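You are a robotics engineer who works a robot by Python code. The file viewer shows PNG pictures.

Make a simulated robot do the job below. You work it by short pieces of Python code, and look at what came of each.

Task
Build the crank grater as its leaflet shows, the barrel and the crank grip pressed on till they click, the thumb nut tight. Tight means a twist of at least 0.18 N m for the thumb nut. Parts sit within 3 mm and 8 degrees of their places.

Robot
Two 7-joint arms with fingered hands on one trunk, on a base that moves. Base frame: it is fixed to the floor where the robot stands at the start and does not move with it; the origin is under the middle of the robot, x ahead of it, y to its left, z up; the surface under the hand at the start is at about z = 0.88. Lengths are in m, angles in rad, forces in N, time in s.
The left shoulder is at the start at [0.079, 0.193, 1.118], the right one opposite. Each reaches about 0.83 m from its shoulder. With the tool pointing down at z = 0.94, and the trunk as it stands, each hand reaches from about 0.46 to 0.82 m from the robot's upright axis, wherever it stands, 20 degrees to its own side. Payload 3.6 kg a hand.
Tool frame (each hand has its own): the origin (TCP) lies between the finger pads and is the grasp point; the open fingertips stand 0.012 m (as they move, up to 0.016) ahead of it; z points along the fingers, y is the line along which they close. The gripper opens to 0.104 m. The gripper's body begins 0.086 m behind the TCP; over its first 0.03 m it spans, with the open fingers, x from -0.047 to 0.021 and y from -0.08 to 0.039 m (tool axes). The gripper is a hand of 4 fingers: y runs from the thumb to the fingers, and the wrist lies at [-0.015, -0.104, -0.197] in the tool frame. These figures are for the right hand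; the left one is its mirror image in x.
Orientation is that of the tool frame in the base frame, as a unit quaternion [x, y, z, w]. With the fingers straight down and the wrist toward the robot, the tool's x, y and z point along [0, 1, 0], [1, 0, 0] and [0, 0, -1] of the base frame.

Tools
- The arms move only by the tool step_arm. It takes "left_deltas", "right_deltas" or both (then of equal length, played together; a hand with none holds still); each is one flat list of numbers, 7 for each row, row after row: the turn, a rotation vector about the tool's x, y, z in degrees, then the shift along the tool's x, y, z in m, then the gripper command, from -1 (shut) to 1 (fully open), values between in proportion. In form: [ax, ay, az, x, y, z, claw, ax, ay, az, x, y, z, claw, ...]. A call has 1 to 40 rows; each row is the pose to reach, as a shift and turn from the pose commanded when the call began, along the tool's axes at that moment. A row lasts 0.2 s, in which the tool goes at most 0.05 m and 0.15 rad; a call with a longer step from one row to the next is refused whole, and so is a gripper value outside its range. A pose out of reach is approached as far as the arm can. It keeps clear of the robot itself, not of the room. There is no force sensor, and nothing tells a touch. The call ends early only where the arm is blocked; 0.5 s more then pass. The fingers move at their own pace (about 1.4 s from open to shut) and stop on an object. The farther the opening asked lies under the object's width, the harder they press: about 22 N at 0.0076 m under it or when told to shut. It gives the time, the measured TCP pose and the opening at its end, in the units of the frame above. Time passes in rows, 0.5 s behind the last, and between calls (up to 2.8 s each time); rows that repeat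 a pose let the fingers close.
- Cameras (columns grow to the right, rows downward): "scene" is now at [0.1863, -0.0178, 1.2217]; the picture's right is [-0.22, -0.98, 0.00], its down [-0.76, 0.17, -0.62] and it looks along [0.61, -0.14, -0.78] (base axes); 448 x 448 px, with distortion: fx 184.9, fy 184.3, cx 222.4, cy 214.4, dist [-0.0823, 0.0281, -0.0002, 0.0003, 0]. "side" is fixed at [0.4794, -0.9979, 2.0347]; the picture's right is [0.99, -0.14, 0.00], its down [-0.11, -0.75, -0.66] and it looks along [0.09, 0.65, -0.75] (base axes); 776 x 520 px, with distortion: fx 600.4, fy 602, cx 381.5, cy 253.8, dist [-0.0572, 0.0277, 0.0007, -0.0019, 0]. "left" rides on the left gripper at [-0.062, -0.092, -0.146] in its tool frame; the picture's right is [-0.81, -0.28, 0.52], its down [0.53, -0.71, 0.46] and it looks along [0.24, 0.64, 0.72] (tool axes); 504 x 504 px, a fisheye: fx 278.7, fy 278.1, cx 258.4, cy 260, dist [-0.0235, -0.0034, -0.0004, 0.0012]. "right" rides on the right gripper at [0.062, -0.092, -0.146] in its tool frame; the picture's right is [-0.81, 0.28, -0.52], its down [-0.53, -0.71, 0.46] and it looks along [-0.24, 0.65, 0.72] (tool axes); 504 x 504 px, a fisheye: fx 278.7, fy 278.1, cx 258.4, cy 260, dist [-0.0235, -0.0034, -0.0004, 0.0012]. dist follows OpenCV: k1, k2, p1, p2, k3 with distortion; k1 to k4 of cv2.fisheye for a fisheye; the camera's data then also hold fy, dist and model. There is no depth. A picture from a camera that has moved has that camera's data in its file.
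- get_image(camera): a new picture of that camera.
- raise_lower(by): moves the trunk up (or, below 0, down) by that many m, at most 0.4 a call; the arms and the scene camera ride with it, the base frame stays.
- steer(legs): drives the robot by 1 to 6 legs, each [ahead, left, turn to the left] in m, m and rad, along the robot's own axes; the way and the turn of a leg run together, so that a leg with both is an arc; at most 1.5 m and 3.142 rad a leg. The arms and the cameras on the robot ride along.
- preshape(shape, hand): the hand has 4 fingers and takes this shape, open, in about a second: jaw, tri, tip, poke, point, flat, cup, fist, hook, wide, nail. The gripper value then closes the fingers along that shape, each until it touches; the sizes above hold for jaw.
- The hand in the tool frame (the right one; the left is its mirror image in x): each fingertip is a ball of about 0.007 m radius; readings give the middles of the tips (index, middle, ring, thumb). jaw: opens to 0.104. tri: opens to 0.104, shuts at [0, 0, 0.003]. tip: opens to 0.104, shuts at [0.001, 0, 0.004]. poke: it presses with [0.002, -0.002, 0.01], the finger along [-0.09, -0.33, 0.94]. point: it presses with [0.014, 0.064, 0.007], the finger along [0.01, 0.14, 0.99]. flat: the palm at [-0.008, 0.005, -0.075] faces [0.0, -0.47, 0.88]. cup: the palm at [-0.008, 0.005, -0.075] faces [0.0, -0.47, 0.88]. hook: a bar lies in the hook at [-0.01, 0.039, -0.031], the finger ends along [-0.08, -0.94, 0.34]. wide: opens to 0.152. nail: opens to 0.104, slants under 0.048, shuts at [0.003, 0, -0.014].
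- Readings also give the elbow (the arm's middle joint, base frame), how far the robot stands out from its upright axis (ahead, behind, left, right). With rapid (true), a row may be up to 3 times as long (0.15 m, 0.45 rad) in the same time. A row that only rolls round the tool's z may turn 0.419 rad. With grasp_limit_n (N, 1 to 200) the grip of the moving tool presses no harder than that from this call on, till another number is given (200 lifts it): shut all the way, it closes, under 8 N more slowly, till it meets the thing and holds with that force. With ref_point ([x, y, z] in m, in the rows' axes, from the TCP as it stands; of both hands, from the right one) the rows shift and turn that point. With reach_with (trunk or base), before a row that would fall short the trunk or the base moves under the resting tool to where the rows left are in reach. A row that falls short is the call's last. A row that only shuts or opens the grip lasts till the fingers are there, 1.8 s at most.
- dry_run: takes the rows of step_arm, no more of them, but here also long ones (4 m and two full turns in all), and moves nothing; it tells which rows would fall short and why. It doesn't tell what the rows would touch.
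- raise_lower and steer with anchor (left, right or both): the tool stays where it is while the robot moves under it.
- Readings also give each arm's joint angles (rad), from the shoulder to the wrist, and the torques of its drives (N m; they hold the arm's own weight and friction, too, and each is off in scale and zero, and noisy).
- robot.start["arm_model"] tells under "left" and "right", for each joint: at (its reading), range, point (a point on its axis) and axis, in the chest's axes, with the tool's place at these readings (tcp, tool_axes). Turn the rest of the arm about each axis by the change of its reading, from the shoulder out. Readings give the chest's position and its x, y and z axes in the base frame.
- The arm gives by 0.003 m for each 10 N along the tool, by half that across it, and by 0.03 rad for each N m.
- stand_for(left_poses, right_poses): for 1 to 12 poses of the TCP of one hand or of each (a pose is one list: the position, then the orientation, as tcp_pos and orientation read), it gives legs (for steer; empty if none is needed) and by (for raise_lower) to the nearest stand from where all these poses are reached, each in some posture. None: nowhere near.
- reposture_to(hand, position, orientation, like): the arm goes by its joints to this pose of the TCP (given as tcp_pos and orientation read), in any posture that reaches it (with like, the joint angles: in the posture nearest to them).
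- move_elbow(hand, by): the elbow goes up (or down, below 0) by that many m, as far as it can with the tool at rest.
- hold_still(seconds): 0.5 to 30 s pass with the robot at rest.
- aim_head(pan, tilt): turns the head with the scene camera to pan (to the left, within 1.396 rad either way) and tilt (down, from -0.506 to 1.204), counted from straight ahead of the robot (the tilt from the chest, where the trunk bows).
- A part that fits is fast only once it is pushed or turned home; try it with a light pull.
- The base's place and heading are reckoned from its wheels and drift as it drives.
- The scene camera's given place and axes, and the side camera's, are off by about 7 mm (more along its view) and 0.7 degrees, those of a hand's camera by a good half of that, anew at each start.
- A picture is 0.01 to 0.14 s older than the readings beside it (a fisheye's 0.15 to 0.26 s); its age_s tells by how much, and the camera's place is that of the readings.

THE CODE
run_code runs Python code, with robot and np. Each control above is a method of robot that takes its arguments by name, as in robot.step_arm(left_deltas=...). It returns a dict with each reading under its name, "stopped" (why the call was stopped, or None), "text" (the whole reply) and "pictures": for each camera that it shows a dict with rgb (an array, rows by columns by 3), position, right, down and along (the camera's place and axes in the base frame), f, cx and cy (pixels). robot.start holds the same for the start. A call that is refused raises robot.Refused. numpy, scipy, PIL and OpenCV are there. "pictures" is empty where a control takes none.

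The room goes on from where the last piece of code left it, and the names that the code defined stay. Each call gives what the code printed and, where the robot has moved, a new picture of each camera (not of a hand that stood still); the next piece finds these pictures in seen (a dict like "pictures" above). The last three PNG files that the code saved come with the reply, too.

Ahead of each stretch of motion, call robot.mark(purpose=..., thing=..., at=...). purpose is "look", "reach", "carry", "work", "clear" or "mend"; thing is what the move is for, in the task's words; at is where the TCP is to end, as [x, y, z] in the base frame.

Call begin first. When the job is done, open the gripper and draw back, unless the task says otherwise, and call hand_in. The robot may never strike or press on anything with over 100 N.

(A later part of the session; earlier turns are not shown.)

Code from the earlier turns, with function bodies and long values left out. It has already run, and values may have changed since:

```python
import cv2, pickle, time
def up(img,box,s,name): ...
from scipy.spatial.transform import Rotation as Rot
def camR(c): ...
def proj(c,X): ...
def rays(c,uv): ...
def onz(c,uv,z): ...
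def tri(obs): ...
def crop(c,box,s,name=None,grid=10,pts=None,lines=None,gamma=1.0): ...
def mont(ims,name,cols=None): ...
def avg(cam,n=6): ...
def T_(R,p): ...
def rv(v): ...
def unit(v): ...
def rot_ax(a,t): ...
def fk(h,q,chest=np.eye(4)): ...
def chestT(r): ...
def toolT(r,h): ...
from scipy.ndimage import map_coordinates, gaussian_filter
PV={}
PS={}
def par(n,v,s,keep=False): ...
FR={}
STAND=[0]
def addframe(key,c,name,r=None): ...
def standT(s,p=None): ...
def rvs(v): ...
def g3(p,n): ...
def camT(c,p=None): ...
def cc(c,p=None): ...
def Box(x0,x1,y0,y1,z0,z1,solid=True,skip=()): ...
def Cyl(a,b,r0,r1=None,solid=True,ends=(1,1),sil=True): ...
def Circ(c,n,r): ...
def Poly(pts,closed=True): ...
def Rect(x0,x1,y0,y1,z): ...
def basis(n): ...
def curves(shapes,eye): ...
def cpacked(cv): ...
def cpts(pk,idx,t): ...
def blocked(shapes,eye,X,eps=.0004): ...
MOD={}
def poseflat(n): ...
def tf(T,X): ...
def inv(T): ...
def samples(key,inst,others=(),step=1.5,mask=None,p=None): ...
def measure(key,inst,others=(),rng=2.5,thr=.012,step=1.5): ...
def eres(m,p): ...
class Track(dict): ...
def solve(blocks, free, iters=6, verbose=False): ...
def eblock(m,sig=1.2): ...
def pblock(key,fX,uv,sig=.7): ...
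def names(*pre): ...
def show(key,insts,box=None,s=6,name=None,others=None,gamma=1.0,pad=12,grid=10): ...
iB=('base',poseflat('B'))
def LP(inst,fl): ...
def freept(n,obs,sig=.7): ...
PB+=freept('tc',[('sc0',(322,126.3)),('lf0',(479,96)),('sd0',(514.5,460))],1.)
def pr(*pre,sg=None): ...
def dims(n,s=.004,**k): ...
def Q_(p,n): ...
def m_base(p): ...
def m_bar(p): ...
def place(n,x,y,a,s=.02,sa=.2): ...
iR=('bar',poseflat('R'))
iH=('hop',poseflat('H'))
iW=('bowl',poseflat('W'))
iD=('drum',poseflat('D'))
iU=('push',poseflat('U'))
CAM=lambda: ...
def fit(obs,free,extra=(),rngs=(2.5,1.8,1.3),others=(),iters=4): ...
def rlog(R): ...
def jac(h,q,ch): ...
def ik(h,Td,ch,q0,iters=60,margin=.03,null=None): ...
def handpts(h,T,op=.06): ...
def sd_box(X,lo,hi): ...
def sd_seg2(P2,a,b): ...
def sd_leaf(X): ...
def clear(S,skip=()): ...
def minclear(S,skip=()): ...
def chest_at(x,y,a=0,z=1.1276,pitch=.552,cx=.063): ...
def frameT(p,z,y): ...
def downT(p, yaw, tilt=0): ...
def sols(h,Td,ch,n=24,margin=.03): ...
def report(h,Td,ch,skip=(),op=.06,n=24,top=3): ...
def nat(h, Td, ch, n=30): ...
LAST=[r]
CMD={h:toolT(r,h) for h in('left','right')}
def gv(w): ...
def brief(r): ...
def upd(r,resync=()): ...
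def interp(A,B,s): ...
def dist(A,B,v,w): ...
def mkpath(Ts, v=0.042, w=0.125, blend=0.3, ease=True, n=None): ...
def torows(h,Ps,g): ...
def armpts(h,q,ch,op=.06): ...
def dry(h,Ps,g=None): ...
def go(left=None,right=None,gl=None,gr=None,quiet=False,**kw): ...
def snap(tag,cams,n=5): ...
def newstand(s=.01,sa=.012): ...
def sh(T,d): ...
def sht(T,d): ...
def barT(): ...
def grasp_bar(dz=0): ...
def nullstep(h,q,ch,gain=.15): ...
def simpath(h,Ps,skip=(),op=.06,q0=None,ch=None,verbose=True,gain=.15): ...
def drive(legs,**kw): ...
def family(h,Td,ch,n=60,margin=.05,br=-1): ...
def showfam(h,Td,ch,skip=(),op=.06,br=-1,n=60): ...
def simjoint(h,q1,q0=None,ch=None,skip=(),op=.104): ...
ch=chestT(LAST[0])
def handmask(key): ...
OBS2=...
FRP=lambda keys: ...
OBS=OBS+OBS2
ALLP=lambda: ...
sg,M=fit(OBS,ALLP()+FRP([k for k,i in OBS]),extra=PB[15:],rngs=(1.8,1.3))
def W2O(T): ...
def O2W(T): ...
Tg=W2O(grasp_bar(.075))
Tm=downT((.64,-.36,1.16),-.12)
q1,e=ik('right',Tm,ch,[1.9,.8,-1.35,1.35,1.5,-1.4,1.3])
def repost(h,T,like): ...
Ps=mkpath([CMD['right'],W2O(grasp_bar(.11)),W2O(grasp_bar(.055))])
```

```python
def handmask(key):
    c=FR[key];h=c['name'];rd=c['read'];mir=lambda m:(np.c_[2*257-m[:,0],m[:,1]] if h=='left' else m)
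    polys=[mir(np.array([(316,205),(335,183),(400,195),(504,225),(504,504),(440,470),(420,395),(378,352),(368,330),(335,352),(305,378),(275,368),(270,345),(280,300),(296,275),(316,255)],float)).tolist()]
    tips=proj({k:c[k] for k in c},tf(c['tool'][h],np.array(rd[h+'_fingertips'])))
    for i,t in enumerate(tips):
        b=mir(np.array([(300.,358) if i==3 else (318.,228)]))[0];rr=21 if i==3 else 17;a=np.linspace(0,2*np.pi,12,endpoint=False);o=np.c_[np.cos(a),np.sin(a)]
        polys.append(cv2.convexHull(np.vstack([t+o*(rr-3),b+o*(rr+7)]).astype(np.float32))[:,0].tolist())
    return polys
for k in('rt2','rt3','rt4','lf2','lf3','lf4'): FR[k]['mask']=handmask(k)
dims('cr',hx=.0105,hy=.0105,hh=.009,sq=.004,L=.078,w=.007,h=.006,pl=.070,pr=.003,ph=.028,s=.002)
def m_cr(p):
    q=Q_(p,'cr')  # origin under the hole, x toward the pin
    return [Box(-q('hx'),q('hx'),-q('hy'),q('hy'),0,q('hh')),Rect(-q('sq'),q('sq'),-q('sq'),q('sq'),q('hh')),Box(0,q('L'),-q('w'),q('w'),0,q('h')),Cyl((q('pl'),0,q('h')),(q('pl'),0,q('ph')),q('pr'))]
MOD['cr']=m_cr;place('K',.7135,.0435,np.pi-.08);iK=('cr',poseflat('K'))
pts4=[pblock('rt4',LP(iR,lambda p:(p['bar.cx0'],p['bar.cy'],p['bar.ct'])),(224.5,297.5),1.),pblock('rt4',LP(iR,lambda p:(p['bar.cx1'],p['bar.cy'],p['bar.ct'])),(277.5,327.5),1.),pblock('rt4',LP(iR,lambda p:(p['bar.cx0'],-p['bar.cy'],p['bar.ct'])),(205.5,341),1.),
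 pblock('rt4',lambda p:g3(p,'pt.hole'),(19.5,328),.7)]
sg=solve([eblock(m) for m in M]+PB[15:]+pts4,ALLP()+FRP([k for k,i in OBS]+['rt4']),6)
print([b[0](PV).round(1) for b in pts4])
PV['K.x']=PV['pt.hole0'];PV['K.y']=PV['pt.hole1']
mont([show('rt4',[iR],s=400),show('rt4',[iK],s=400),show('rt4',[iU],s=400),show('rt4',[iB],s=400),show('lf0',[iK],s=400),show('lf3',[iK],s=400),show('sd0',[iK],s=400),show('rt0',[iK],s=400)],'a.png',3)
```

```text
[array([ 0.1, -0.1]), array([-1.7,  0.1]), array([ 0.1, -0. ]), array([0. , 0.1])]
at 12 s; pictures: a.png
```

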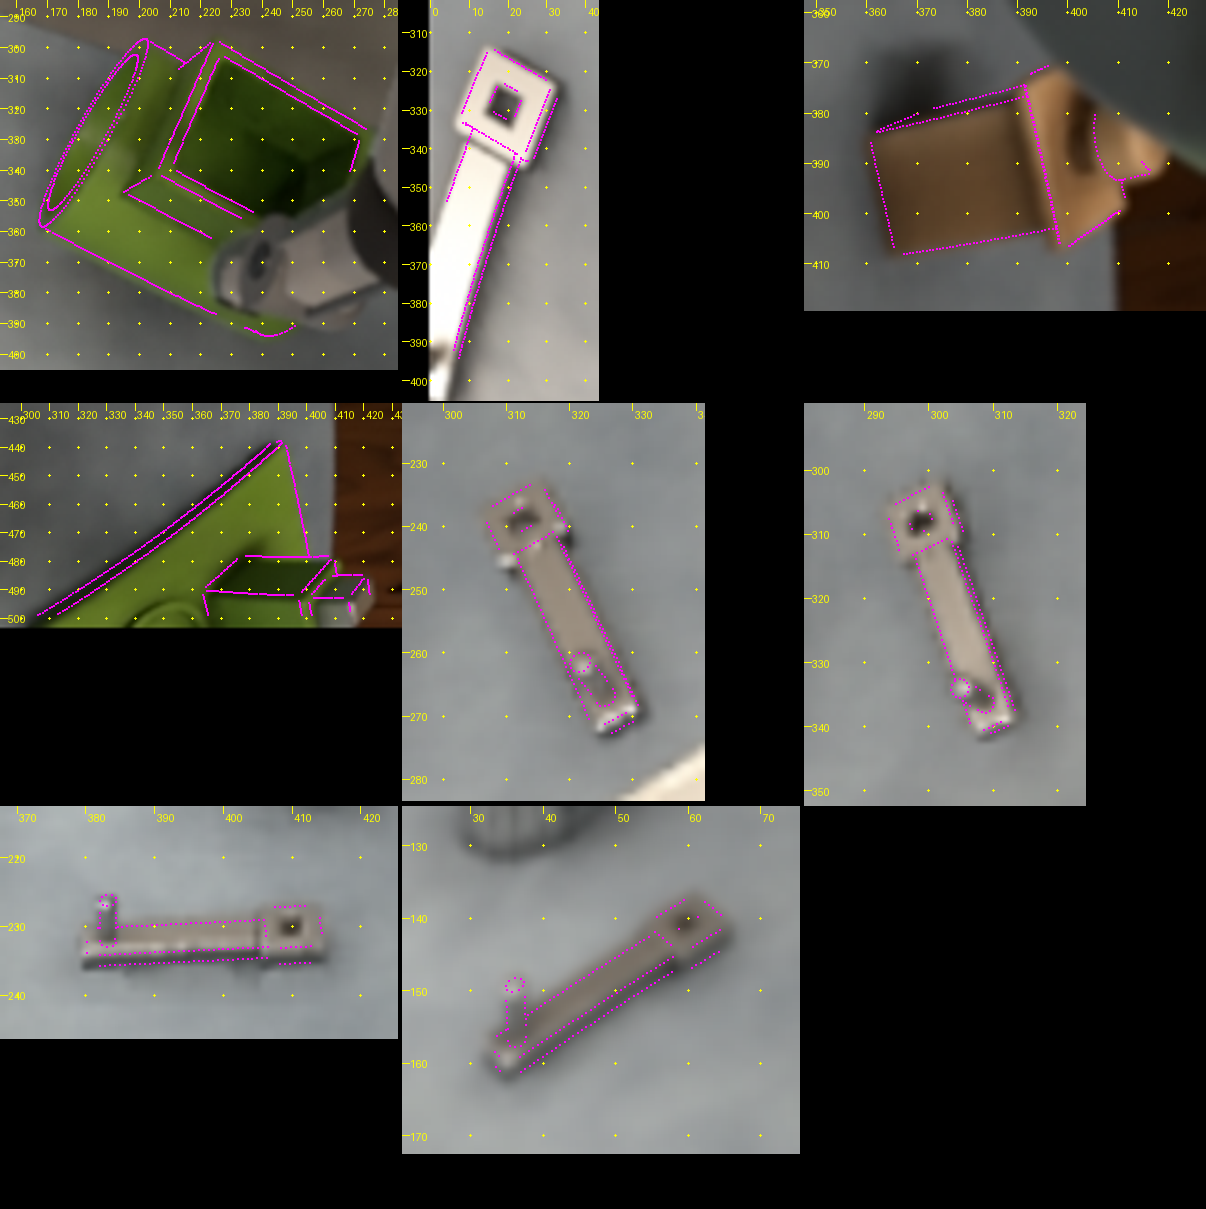

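```python
PV['bar.cx1']+=.001;PV['bar.bx']=.049;PS['bar.bx']=(.049,.001)
OBS=OBS+[('rt4',i) for i in(iR,iK,iU,iB)]+[(k,iK) for k in('lf0','lf3','sd0','rt0','lf2')]
ALLP0=ALLP;ALLP=lambda:ALLP0()+names('K','cr')
sg,M=fit(OBS,ALLP()+FRP([k for k,i in OBS]),extra=PB[15:],rngs=(2.5,1.8,1.3))
for n in [('side','scene','left','right'),('s1','tz','B','base'),('R','bar'),('K','cr'),('rt4','rt3','rt0')]: pr(*n,sg=sg)
print(W2O(grasp_bar()),inv(toolT(LAST[0],'right'))@W2O(grasp_bar()))
show('rt4',[iR],s=700,name='a.png')
```

```text
side.r0=-0.0040±0.0017, side.t0=0.0042±0.0033, side.r1=0.0028±0.0023, side.t1=0.0021±0.0028, side.r2=-0.0004±0.0021, side.t2=0.0034±0.0030, side.f=0.0004±0.0018, scene.r0=-0.0020±0.0024, scene.t0=-0.0027±0.0021, scene.r1=0.0038±0.0024, scene.t1=0.0006±0.0020, scene.r2=-0.0005±0.0021, scene.t2=-0.0086±0.0017, scene.f=-0.0003±0.0018, left.r0=-0.0008±0.0027, left.t0=0.0011±0.0019, left.r1=0.0025±0.0026, left.t1=0.0003±0.0018, left.r2=0.0016±0.0019, left.t2=0.0028±0.0020, left.f=0.0010±0.0018, right.r0=-0.0004±0.0018, right.t0=0.0006±0.0017, right.r1=0.0006±0.0014, right.t1=0.0002±0.0018, right.r2=-0.0046±0.0015, right.t2=-0.0005±0.0017, right.f=-0.0008±0.0014
tz=0.8846±0.0021, B.x=0.5543±0.0016, B.y=-0.4365±0.0016, B.a=-1.1976±0.0025, base.x0=-0.1258±0.0004, base.x1=0.0841±0.0004, base.w=0.0636±0.0001, base.h=0.0101±0.0005, base.px=0.0189±0.0004, base.py=0.0166±0.0002, base.ph=0.0708±0.0009, base.gx=0.0105±0.0004, base.gy=0.0087±0.0004, base.gh=0.0939±0.0009, base.rc=-0.0600±0.0040, base.ri=0.0320±0.0040, base.rh=0.0030±0.0040, s1.x=0.0019±0.0006, s1.y=-0.0024±0.0006, s1.a=0.0020±0.0012, s1.z=0.0000±0.0003
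bar.fx=0.0199±0.0006, bar.fy=0.0177±0.0006, bar.H=0.0553±0.0006, bar.R=0.0317±0.0002, bar.x0=-0.0356±0.0006, bar.x1=0.0387±0.0006, bar.cx0=-0.0258±0.0006, bar.cx1=0.0253±0.0006, bar.cy=0.0203±0.0002, bar.ct=0.1041±0.0005, bar.cw=0.0033±0.0001, bar.br=0.0118±0.0005, bar.bx=0.0496±0.0006, bar.ri=0.0282±0.0006, bar.hr=0.0050±0.0003, R.x=0.7483±0.0016, R.y=-0.1461±0.0017, R.a=-1.8297±0.0044
cr.hx=0.0117±0.0003, cr.hy=0.0114±0.0003, cr.hh=0.0060±0.0010, cr.sq=0.0041±0.0005, cr.L=0.0774±0.0010, cr.w=0.0067±0.0002, cr.h=0.0038±0.0007, cr.pl=0.0701±0.0009, cr.pr=0.0027±0.0005, cr.ph=0.0270±0.0014, K.x=0.7137±0.0017, K.y=0.0459±0.0017, K.a=3.0788±0.0074
rt0.r0=0.0007±0.0009, rt0.t0=0.0003±0.0003, rt0.r1=0.0008±0.0009, rt0.t1=-0.0001±0.0004, rt0.r2=0.0009±0.0009, rt0.t2=-0.0001±0.0003, rt3.r0=-0.0006±0.0010, rt3.t0=0.0002±0.0004, rt3.r1=0.0009±0.0010, rt3.t1=0.0000±0.0004, rt3.r2=0.0002±0.0010, rt3.t2=-0.0001±0.0004, rt4.r0=0.0008±0.0011, rt4.t0=-0.0001±0.0004, rt4.r1=0.0003±0.0011, rt4.t1=-0.0000±0.0004, rt4.r2=-0.0010±0.0010, rt4.t2=0.0001±0.0004
[[ 0.2579  0.9662  0.      0.7481]
 [ 0.9662 -0.2579  0.     -0.1374]
 [ 0.      0.     -1.      0.9746]
 [ 0.      0.      0.      1.    ]] [[ 1.     -0.0015  0.0037 -0.0036]
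 [ 0.0015  1.     -0.0048 -0.0023]
 [-0.0036  0.0048  1.      0.0499]
 [ 0.      0.      0.      1.    ]]
at 12 s; pictures: a.png
```

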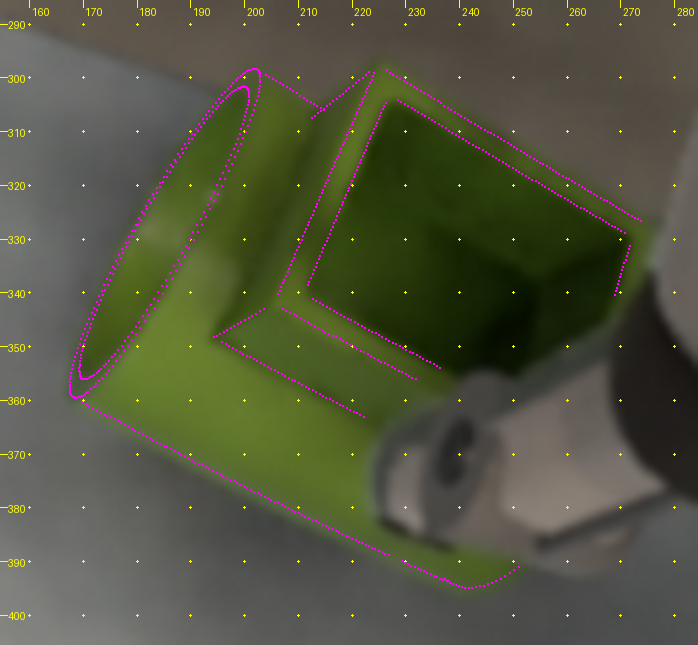

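```python
def meas(h): return toolT(LAST[0],h)
def rebase(h): CMD[h]=meas(h)      # later rows are then shifts from where the tool really is
def grip(h,g,**kw): return go(**{h:[CMD[h]],'g'+h[0]:g},**kw)
rebase('right')
Tg=W2O(grasp_bar());Ps=mkpath([CMD['right'],Tg],v=.025);simpath('right',Ps,gain=0,skip=('bar',))
m=go(right=Ps,gr=list(np.linspace(gv(.068),gv(.060),len(Ps))))
m=grip('right',-1);print(m['right_fingertips'],m['right_joint torques'])
snap(5,['right','left','scene']);FR['rt5']['mask']=handmask('rt5');FR['lf5']['mask']=handmask('lf5')
mont([show('rt5',[iR],s=600,pad=25),show('lf5',[iR],s=600,pad=25)],'a.png')
```

```text
right 5 rows; err 0.0 lim (0.55, 2, 0) {'wall': (0.026, 13, 0)} end q [ 1.87  0.16 -1.52  0.99  0.87 -1.26  1.2 ] elbow [ 0.427 -0.317  1.185]
right t 13.5 pos [0.7483, -0.1384, 0.9766] off(tool,mm) [-0.9  0.5 -2. ] deg [-0.27 -0.21 -0.08] w 0.0613 q [1.864, 0.168, -1.51, 1.004, 0.852, -1.269, 1.194] elb [0.4269, -0.3184, 1.1858] chest [0.0984, -0.1035, 1.2262]
right t 15.4 pos [0.748, -0.1386, 0.9765] off(tool,mm) [-1.2  0.3 -1.9] deg [-0.27 -0.21 -0.15] w 0.0325 q [1.864, 0.168, -1.51, 1.005, 0.852, -1.269, 1.192] elb [0.4272, -0.3212, 1.1831] chest [0.0983, -0.1036, 1.2262]
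[[0.0053, 0.0235, 0.004], [-0.0106, 0.0239, 0.0051], [-0.0276, 0.0227, -0.0008], [0.0016, -0.0268, 0.0028]] [19.89, 0.08, 4.4, 0.28, -0.79, 0.29, -0.04]
at 15 s; pictures: scene, right, side, a.png
```

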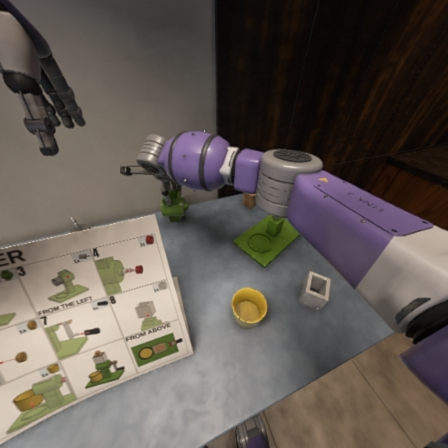

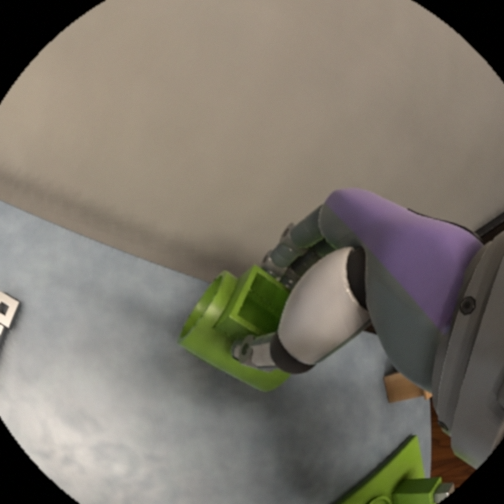

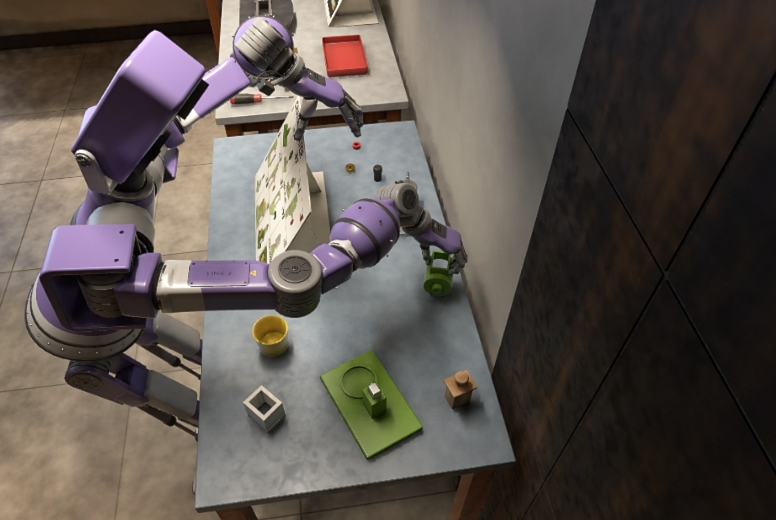

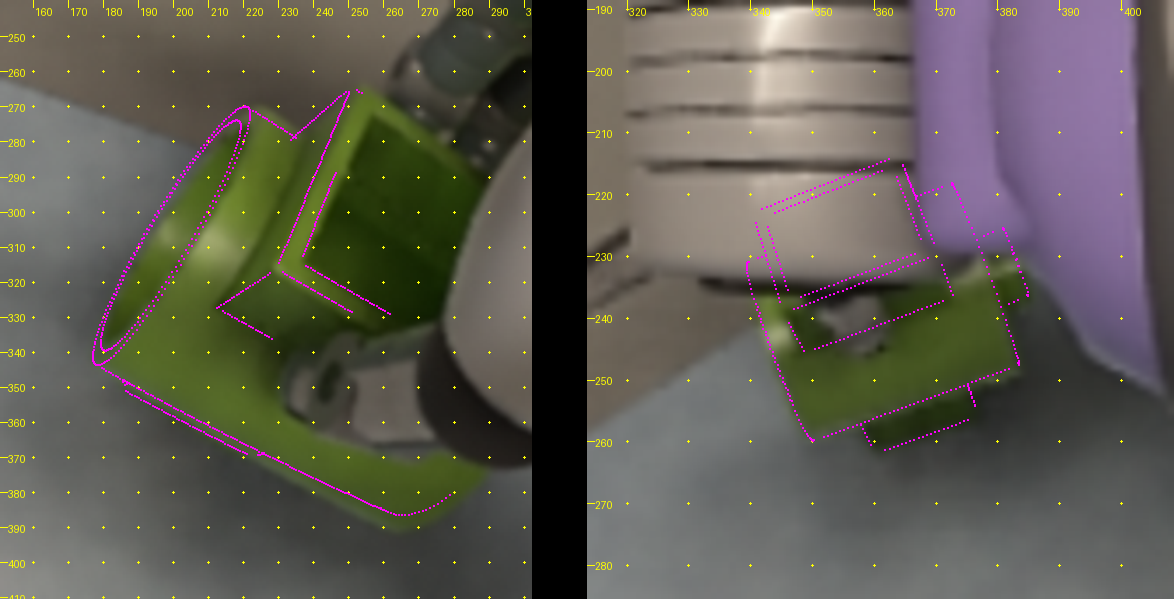

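```python
for c in FR.values(): c['g']=gaussian_filter(np.clip(c['rgb'],0,255)/255.,(0.5,0.5,0))
_af=addframe
def addframe(key,c,name,r=None):
    c=_af(key,c,name,r);c['g']=gaussian_filter(np.clip(c['rgb'],0,255)/255.,(0.5,0.5,0))
    if name in('left','right'): c['mask']=handmask(key)
    return c
MNT={}
for h,pre in(('right','rt'),('left','lf')):
    L=[inv(c['tool'][h])@T_(Rot.from_matrix(camR(c).T).as_matrix(),c['position']) for k,c in FR.items() if k.startswith(pre)]
    MNT[h]=T_(Rot.from_matrix([T[:3,:3] for T in L]).mean().as_matrix(),np.mean([T[:3,3] for T in L],0))
    print(MNT[h]);print(np.array([np.r_[(inv(MNT[h])@T)[:3,3]*1e3,np.degrees(rlog((inv(MNT[h])@T)[:3,:3]))] for T in L]).round(2))
def baseT(): return iB[1](PV,None)
G0=inv(O2W(meas('right')))@barT();print(G0)
Tb=baseT()@T_(np.eye(3),(0,0,PV['base.gh']+.012));Tt=W2O(Tb@inv(G0))
rebase('right');A=CMD['right']
Ps=mkpath([A,sh(A,(-.005,0,.075)),sh(Tt,(0.02,0.03,.035)),Tt]);simpath('right',Ps,gain=0,skip=('bar',))
print(np.array([(P_@G0)[:3,3] for P_ in Ps]).round(3))
robot.mark(purpose="carry",thing="barrel",at=[float(x) for x in Tt[:3,3]-[0,0,.035]])
if dry('right',Ps):
    m=go(right=Ps);snap(6,['right','scene','side'])
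```

```text
[[-0.8104 -0.5334 -0.2425  0.0618]
 [ 0.2761 -0.7126  0.6449 -0.0924]
 [-0.5168  0.4557  0.7248 -0.1465]
 [ 0.      0.      0.      1.    ]]
[[ 0.18  0.03 -0.04  0.02 -0.08 -0.08]
 [ 0.39  0.79 -0.09  0.    0.06  0.  ]
 [ 0.12 -0.64 -1.21  0.03 -0.   -0.02]
 [-0.43 -0.41  0.12 -0.01 -0.01  0.05]
 [-0.26  0.24  1.22 -0.04  0.03  0.05]]
[[-0.8118  0.5314  0.2422 -0.0627]
 [-0.2745 -0.7132  0.6449 -0.0916]
 [ 0.5154  0.457   0.7249 -0.1478]
 [ 0.      0.      0.      1.    ]]
[[ 1.17  0.18  1.12 -0.05  0.02 -0.04]
 [-2.31  1.02 -0.37 -0.02  0.03  0.  ]
 [ 0.19 -0.46 -0.18 -0.01  0.05 -0.01]
 [ 0.48 -0.37 -0.28  0.05 -0.05  0.02]
 [ 0.48 -0.37 -0.28  0.04 -0.05  0.02]]
[[-1.     -0.0027 -0.0037 -0.0054]
 [-0.0027  1.      0.0048 -0.0007]
 [ 0.0036  0.0048 -1.      0.0919]
 [ 0.      0.      0.      1.    ]]
right 13 rows; err 0.0 lim (0.57, 2, 0) {'wall': (0.03, 13, 0)} end q [ 1.9   1.39 -1.28  1.92  1.52 -1.13  0.17] elbow [ 0.199 -0.598  1.22 ]
[[ 0.745 -0.144  0.902]
 [ 0.743 -0.144  0.934]
 [ 0.728 -0.164  0.959]
 [ 0.709 -0.194  0.971]
 [ 0.689 -0.225  0.98 ]
 [ 0.668 -0.256  0.988]
 [ 0.648 -0.287  0.996]
 [ 0.628 -0.318  1.004]
 [ 0.608 -0.349  1.011]
 [ 0.588 -0.38   1.017]
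 [ 0.567 -0.411  1.017]
 [ 0.556 -0.427  0.998]
 [ 0.552 -0.434  0.991]]
dry: every row is in reach
right t 18.5 pos [0.5492, -0.4272, 1.0797] off(tool,mm) [ 1.6 -0.1  2.7] deg [0.12 0.59 0.08] w 0.031 q [1.866, 1.393, -1.257, 1.92, 1.522, -1.126, 0.171] elb [0.1956, -0.5988, 1.2167] chest [0.0983, -0.1029, 1.2268]
at 18 s; pictures: scene, right, side
```

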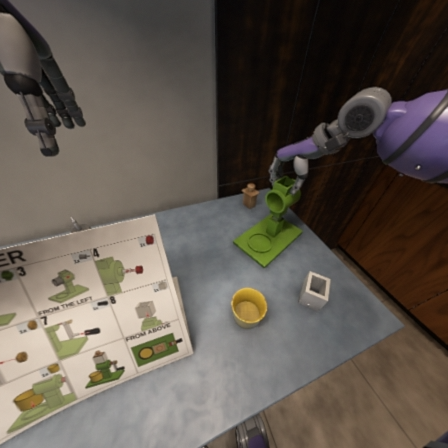

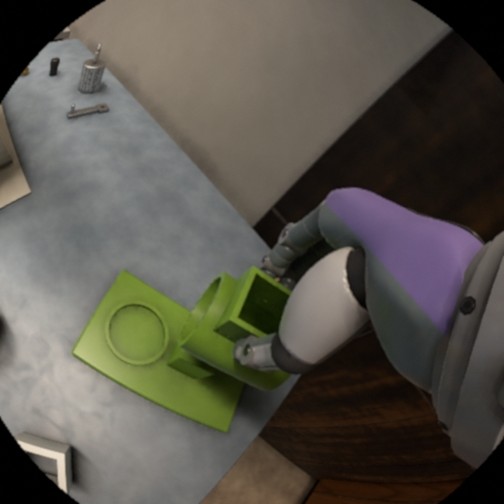

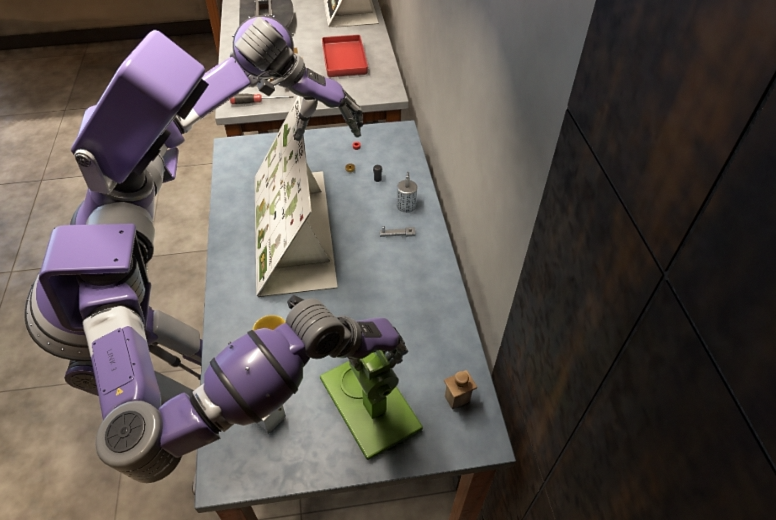

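```python
def camnom(c): return T_(Rot.from_matrix(camR(c).T).as_matrix(),c['position'])
def meas(h): return camnom(robot.get_image(camera=h)['pictures'][h])@inv(MNT[h])
def snap(tag,cams,n=5):
    tl={h:meas(h) for h in('left','right')}
    for cam in cams:
        key={'side':'sd','scene':'sc','left':'lf','right':'rt'}[cam]+str(tag);c=addframe(key,avg(cam,n),cam,LAST[0]);c['tool']=tl;c['tstand']=STAND[0]
        if cam in tl: c['mask']=handmask(key)
def pose6(n,T0,sp=.004,sr=.03):
    for i in range(3): par(f'{n}.r{i}',0,sr if np.isscalar(sr) else sr[i]);par(f'{n}.t{i}',0,sp if np.isscalar(sp) else sp[i])
    T0=T0.copy();return lambda p,c=None:T0@T_(rvs(g3(p,n+'.r')),g3(p,n+'.t'))
def rel(A,B):
    d=inv(A)@B;return np.r_[(d[:3,3]*1e3).round(1),np.degrees(rlog(d[:3,:3])).round(1)]
Tr=O2W(meas('right'));print(rel(O2W(CMD['right']),Tr))
iR6=('bar',pose6('R6',Tr@G0))
def m_base(p):
    q=Q_(p,'base')
    return [Box(q('x0'),q('x1'),-q('w'),q('w'),0,q('h')),Box(-q('px'),q('px'),-q('py'),q('py'),q('h'),q('ph')),Box(-q('gx'),q('gx'),-q('gy'),q('gy'),q('ph'),q('gh'))]
dims('base',rc=-.0635,ri=.031,ro=.0345,rh=.003,s=.002)
MOD['ring']=lambda p:(lambda q:[Circ((q('rc'),0,q('h')+q('rh')),(0,0,1),q('ri')),Circ((q('rc'),0,q('h')+q('rh')),(0,0,1),q('ro'))])(Q_(p,'base'))
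iG=('ring',iB[1])
mont([show('rt6',[iR6,iB,iG],box=(60,250,310,440),s=5)],'a.png')
mont([show('sc6',[iR6,iB],box=(250,165,310,245),s=9),show('sd6',[iR6,iB],box=(345,345,405,425),s=9)],'b.png')
```

```text
[ 0.5  1.4  3.8 -0.   0.7  0.2]
at 18 s; pictures: a.png, b.png
```

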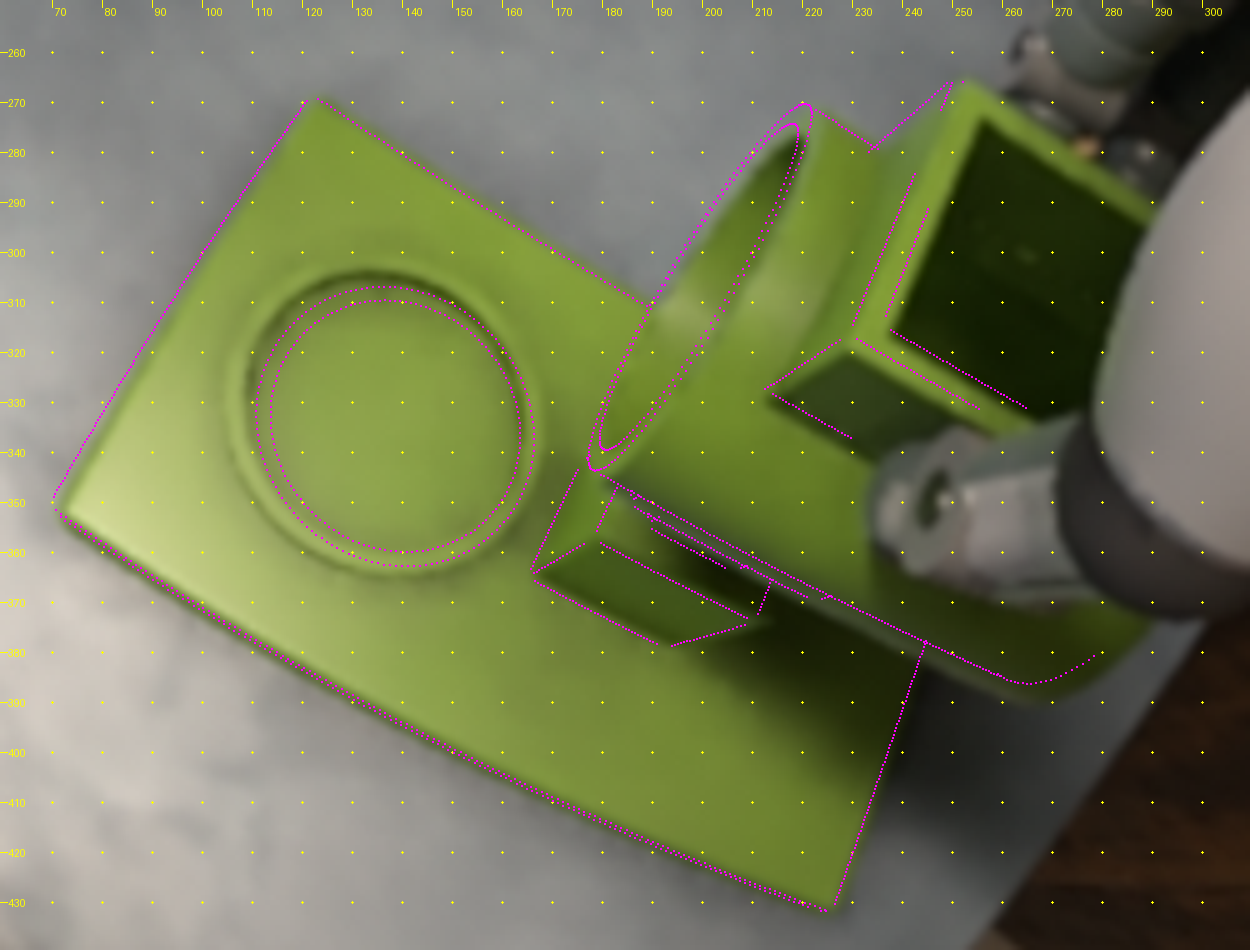

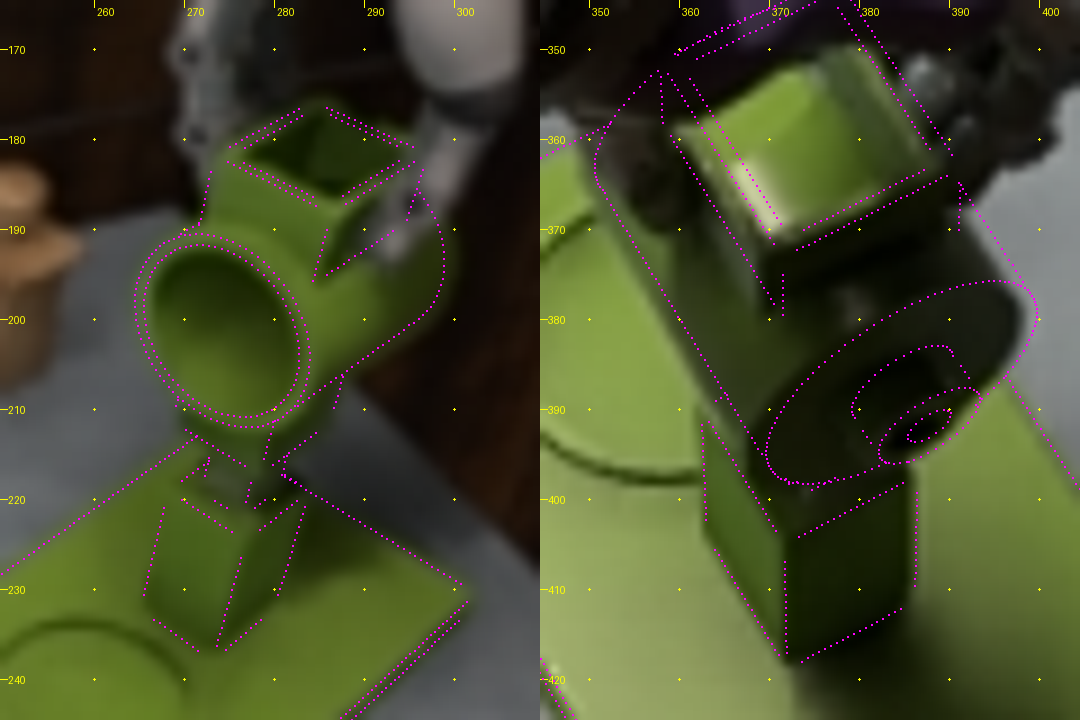

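```python
from scipy.spatial import cKDTree
_me=measure
def measure(key,inst,others=(),rng=2.5,thr=.008,step=1.5):
    I,Tt,uv,nr=samples(key,inst,others,step)
    if len(I)==0: return None
    amb=np.zeros(len(I),bool)
    for i,j in cKDTree(uv).query_pairs(2.2):
        if I[i]!=I[j] and abs(nr[i]@nr[j])>.9 and abs((uv[i]-uv[j])@nr[i])<1.7: amb[i]=amb[j]=True
    g=FR[key]['g'];s=np.arange(-rng-.75,rng+.76,.25);tg=np.stack([nr[:,1],-nr[:,0]],1);pr_=0
    for o in(-.8,0,.8):
        Q=uv[:,None,:]+nr[:,None,:]*s[None,:,None]+tg[:,None,:]*o
        pr_=pr_+np.stack([map_coordinates(g[:,:,k],[Q[...,1],Q[...,0]],order=1,mode='nearest') for k in range(3)],-1)/3
    G=np.linalg.norm(pr_[:,4:]-pr_[:,:-4],axis=2)/np.sqrt(3);ss=s[2:-2]
    pkm=(G[:,1:-1]>=G[:,2:])&(G[:,1:-1]>=G[:,:-2]);sc_=np.sqrt(G[:,1:-1])*pkm*np.exp(-.5*(ss[1:-1]/(rng*.8))**2)
    j=sc_.argmax(1)+1;ar=np.arange(len(j));a,b,d=G[ar,j-1],G[ar,j],G[ar,j+1]
    off=ss[j]+.25*np.clip(.5*(a-d)/np.minimum(a-2*b+d,-1e-9),-1,1);ok=(b>thr)&(sc_.max(1)>0)
    return dict(key=key,inst=inst,I=I[ok],t=Tt[ok],uv=(uv+nr*off[:,None])[ok],n=nr[ok],w=(np.clip(b/.04,.25,1)*np.where(amb,.3,1))[ok])
FR['sc6']['mask']=[[(289,197),(290,186),(297,176),(305,176),(297,194)],[(265,165),(280,165),(275,178),(272,187),(266,187)]]
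FR['sd6']['mask']=[[(345,345),(386,345),(378,350),(371,352),(360,358),(362,371),(352,372),(345,358)],[(383,345),(405,345),(405,366),(392,367),(389,358)]]
PV['base.ri']=.0335;PV['base.ro']=.0375;PV['base.rc']=-.0645
PV['R6.t0']=.001
O6=[(k,i) for k in('rt6','sc6','sd6') for i in(iR6,iB)]+[('rt6',iG),('rt0',iG)]
sg,M6=fit(O6,names('R6','rt6','sc6'),rngs=(3.5,2.5,1.8),others=[iR6,iB]);pr('R6',sg=sg)
def meas_all(groups,rg):
    M=[measure(k,i,oth,rg) for obs,oth in groups for k,i in obs];return [m for m in M if m is not None and len(m['I'])]
def fitg(groups,free,extra=(),rngs=(1.8,1.3),iters=4):
    keys=[k for obs,o in groups for k,i in obs]
    for rg in rngs:
        M=meas_all(groups,rg);sg=solve([eblock(m) for m in M]+list(extra),list(free)+FRP(keys),iters)
    return sg,M
GR1=[(OBS,()),(O6+[('rt6',iD),('rt6',iK)],[iR6,iB])]
sg,M=fitg(GR1,ALLP()+names('R6'),PB[15:],rngs=(2.,1.6,1.3))
for n in [('right',),('s1','tz','B','base'),('R6','bar'),('rt6','sc6')]: pr(*n,sg=sg)
print('barrel in base frame',rel(baseT(),iR6[1](PV)))
mont([show('rt6',[iR6,iB,iG],box=(60,250,310,440),s=5)],'a.png')
mont([show('sc6',[iR6,iB],box=(250,165,310,245),s=9),show('sd6',[iR6,iB],box=(345,345,405,425),s=9)],'b.png')
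```

```text
R6.r0=0.0047±0.0044, R6.t0=0.0009±0.0004, R6.r1=-0.0065±0.0048, R6.t1=-0.0037±0.0004, R6.r2=-0.0218±0.0044, R6.t2=0.0025±0.0005
right.r0=-0.0025±0.0015, right.t0=-0.0004±0.0012, right.r1=-0.0005±0.0013, right.t1=-0.0017±0.0014, right.r2=-0.0049±0.0014, right.t2=0.0001±0.0014, right.f=-0.0006±0.0013
tz=0.8818±0.0018, B.x=0.5544±0.0011, B.y=-0.4349±0.0011, B.a=-1.1967±0.0024, base.x0=-0.1248±0.0004, base.x1=0.0840±0.0003, base.w=0.0638±0.0002, base.h=0.0136±0.0005, base.px=0.0191±0.0003, base.py=0.0170±0.0002, base.ph=0.0758±0.0007, base.gx=0.0106±0.0004, base.gy=0.0091±0.0003, base.gh=0.0977±0.0009, base.rc=-0.0656±0.0003, base.ri=0.0339±0.0002, base.rh=0.0015±0.0007, s1.x=0.0016±0.0005, s1.y=-0.0025±0.0005, s1.a=0.0012±0.0011, s1.z=0.0000±0.0003, base.ro=0.0375±0.0002
bar.fx=0.0200±0.0007, bar.fy=0.0168±0.0005, bar.H=0.0576±0.0005, bar.R=0.0323±0.0001, bar.x0=-0.0350±0.0006, bar.x1=0.0392±0.0006, bar.cx0=-0.0259±0.0006, bar.cx1=0.0256±0.0007, bar.cy=0.0207±0.0001, bar.ct=0.1078±0.0005, bar.cw=0.0036±0.0001, bar.br=0.0116±0.0005, bar.bx=0.0500±0.0007, bar.ri=0.0274±0.0003, bar.hr=0.0050±0.0003, R6.r0=0.0125±0.0051, R6.t0=-0.0016±0.0012, R6.r1=0.0001±0.0052, R6.t1=-0.0019±0.0011, R6.r2=-0.0248±0.0043, R6.t2=-0.0003±0.0019
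rt6.r0=-0.0004±0.0009, rt6.t0=-0.0001±0.0004, rt6.r1=-0.0003±0.0010, rt6.t1=0.0001±0.0004, rt6.r2=0.0003±0.0009, rt6.t2=-0.0002±0.0004, sc6.r0=-0.0001±0.0010, sc6.t0=0.0000±0.0004, sc6.r1=0.0000±0.0010, sc6.t1=0.0000±0.0004, sc6.r2=0.0002±0.0012, sc6.t2=-0.0000±0.0004
barrel in base frame [ -1.7  -1.2 104.7   0.7   0.7  -1.6]
at 18 s; pictures: a.png, b.png
```

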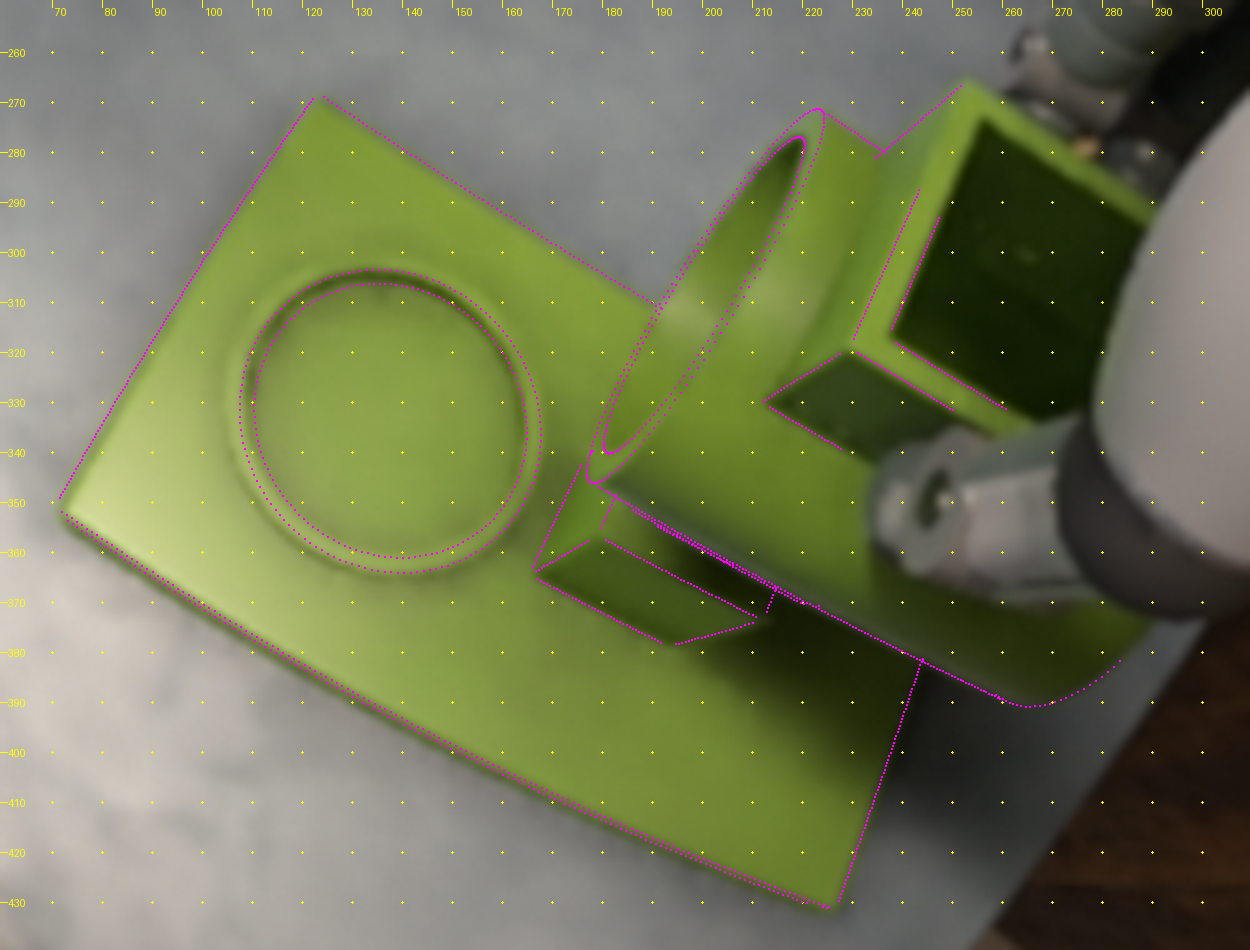

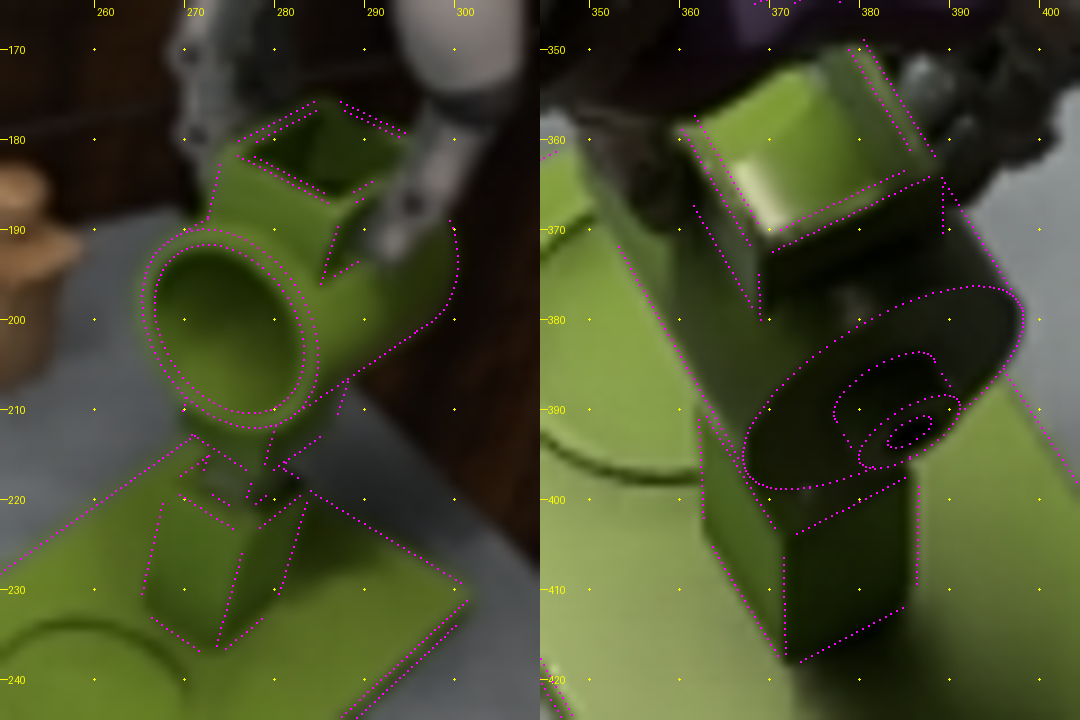

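```python
G=inv(O2W(meas('right')))@iR6[1](PV);rebase('right')
def bar_at(z): return W2O(baseT()@T_(np.eye(3),(0,0,z))@inv(G))
Ps=[bar_at(z) for z in(.1035,.102,.100,.097,.094,.0915)]
m=go(right=Ps);print(m['right_joint torques']);snap(7,['right','scene','side'])
Tr=O2W(meas('right'));print('tool vs cmd',rel(O2W(CMD['right']),Tr))
FR['sc7']['mask']=[(np.array(q)+(-1,3)).tolist() for q in FR['sc6']['mask']];FR['sd7']['mask']=[(np.array(q)+(0,3)).tolist() for q in FR['sd6']['mask']]
iR7=('bar',pose6('R7',Tr@G));iB7=('base',pose6('B7',baseT(),(.002,.002,1e-5),(1e-5,1e-5,.01)))
sg,M7=fit([(k,i) for k in('rt7','sc7','sd7') for i in(iR7,iB7)],names('R7','B7','rt7','sc7'),rngs=(3,2,1.4),others=[iR7,iB7]);pr('R7','B7')
print('barrel in base frame',rel(iB7[1](PV),iR7[1](PV)))
mont([show('rt7',[iR7,iB7],box=(130,250,310,440),s=3.7),show('sc7',[iR7,iB7],box=(250,165,310,245),s=9)],'b.png')
```

```text
right t 20.1 pos [0.5508, -0.4281, 1.069] off(tool,mm) [ 0.2 -2.6 -3.6] deg [ 0.13 -0.17  0.06] w 0.032 q [1.847, 1.381, -1.264, 1.906, 1.517, -1.114, 0.136] elb [0.202, -0.5968, 1.2163] chest [0.0983, -0.1028, 1.2268]
[10.39, 1.55, 5.62, -0.6, -0.23, 0.75, -0.06]
tool vs cmd [-1.5 -2.1 -3.3  0.1 -0.2  0.2]
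R7.r0=-0.0049, R7.t0=-0.0007, R7.r1=0.0057, R7.t1=0.0003, R7.r2=-0.0010, R7.t2=-0.0000, B7.r0=0.0000, B7.t0=0.0009, B7.r1=-0.0000, B7.t1=-0.0003, B7.r2=-0.0003, B7.t2=0.0000
barrel in base frame [ 0.2 -1.5 94.8 -0.3  0.1 -0.2]
at 20 s; pictures: scene, right, side, b.png
```

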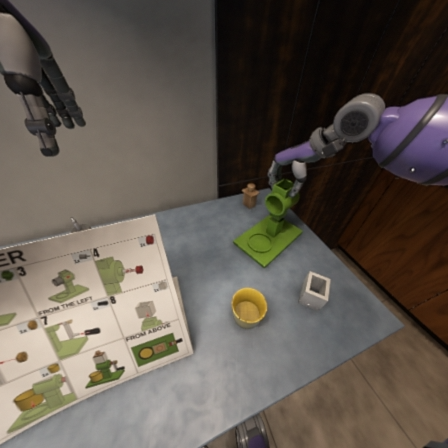

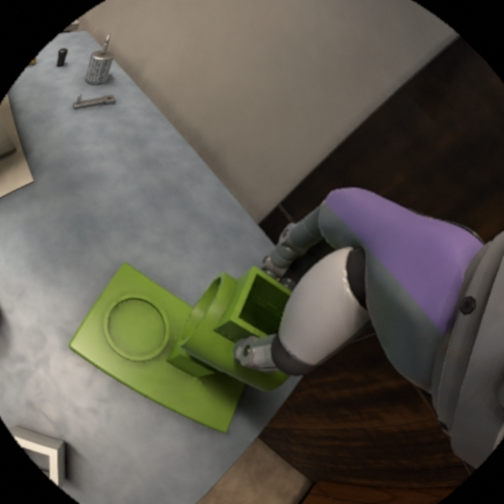

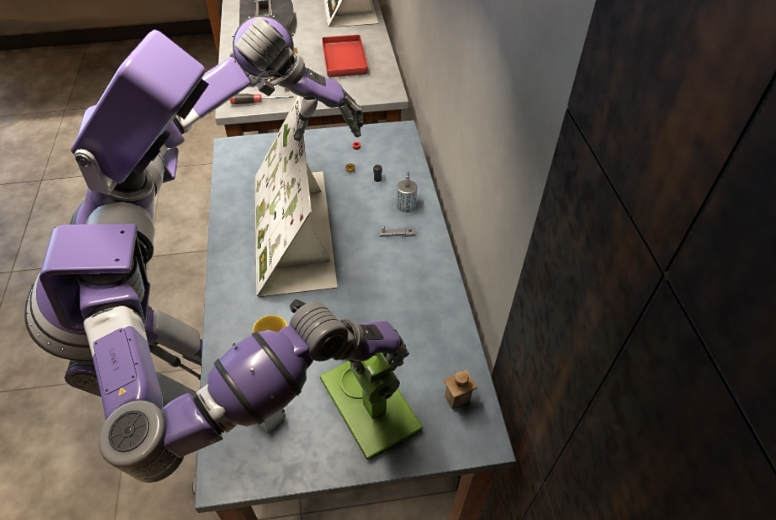

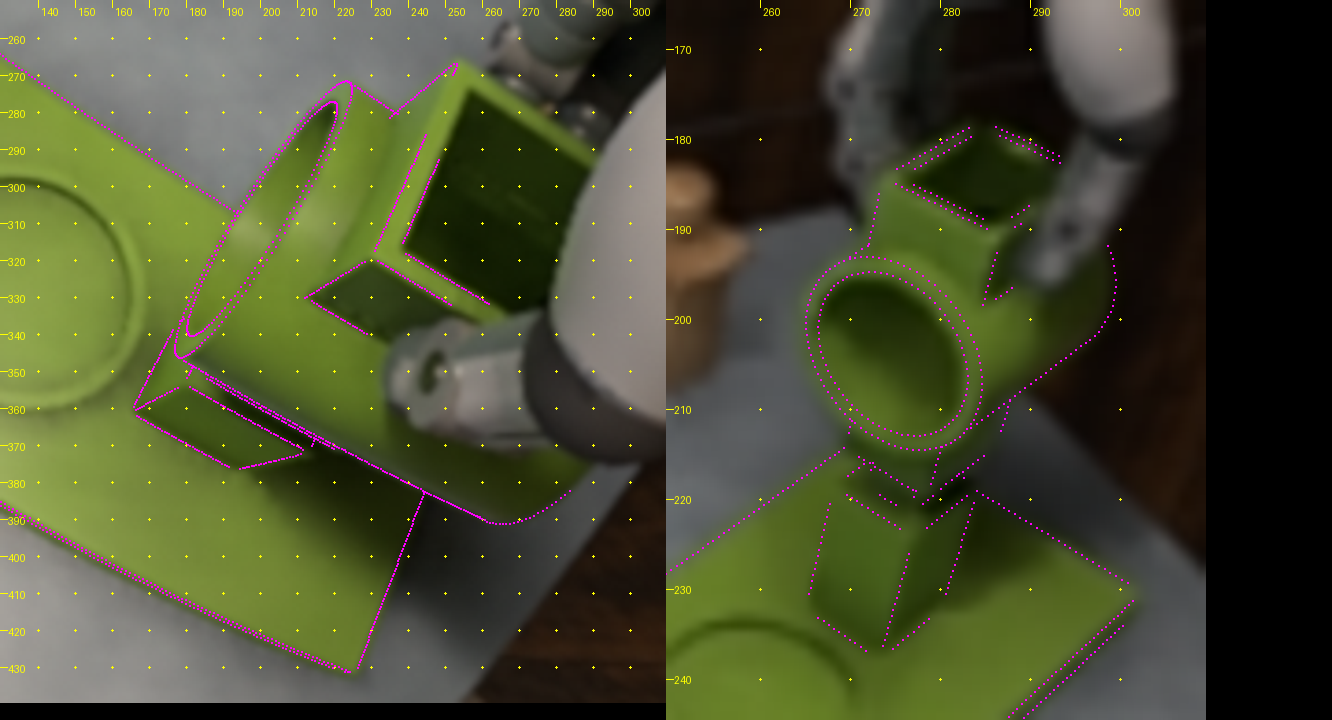

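```python
G=inv(O2W(meas('right')))@iR7[1](PV);rebase('right')
def bar_at(z,dx=0,dy=0): return W2O(iB7[1](PV)@T_(np.eye(3),(dx,dy,z))@inv(G))
Ps=[bar_at(z,0,-.0003) for z in(.0935,.091,.088,.085,.082)]
m=go(right=Ps,quiet=True);print(m['right_joint torques'],m['right_grip_width'],m['right_fingertips'])
Tr=O2W(meas('right'));print('tool vs cmd',rel(O2W(CMD['right']),Tr),'barrel (rigid)',rel(iB7[1](PV),Tr@G))
```

```text
[7.1, 1.93, 3.6, -0.15, -0.31, 0.1, -0.01] 0.0323 [[0.0051, 0.0228, 0.0041], [-0.0109, 0.023, 0.0039], [-0.0269, 0.0226, -0.0001], [-0.0002, -0.0287, 0.0031]]
tool vs cmd [ 1.5 -0.8 -4.  -0.3 -0.3 -0.2] barrel (rigid) [-1.  -0.7 86.   0.3 -0.3  0.2]
at 21 s; pictures: scene, right, side
```

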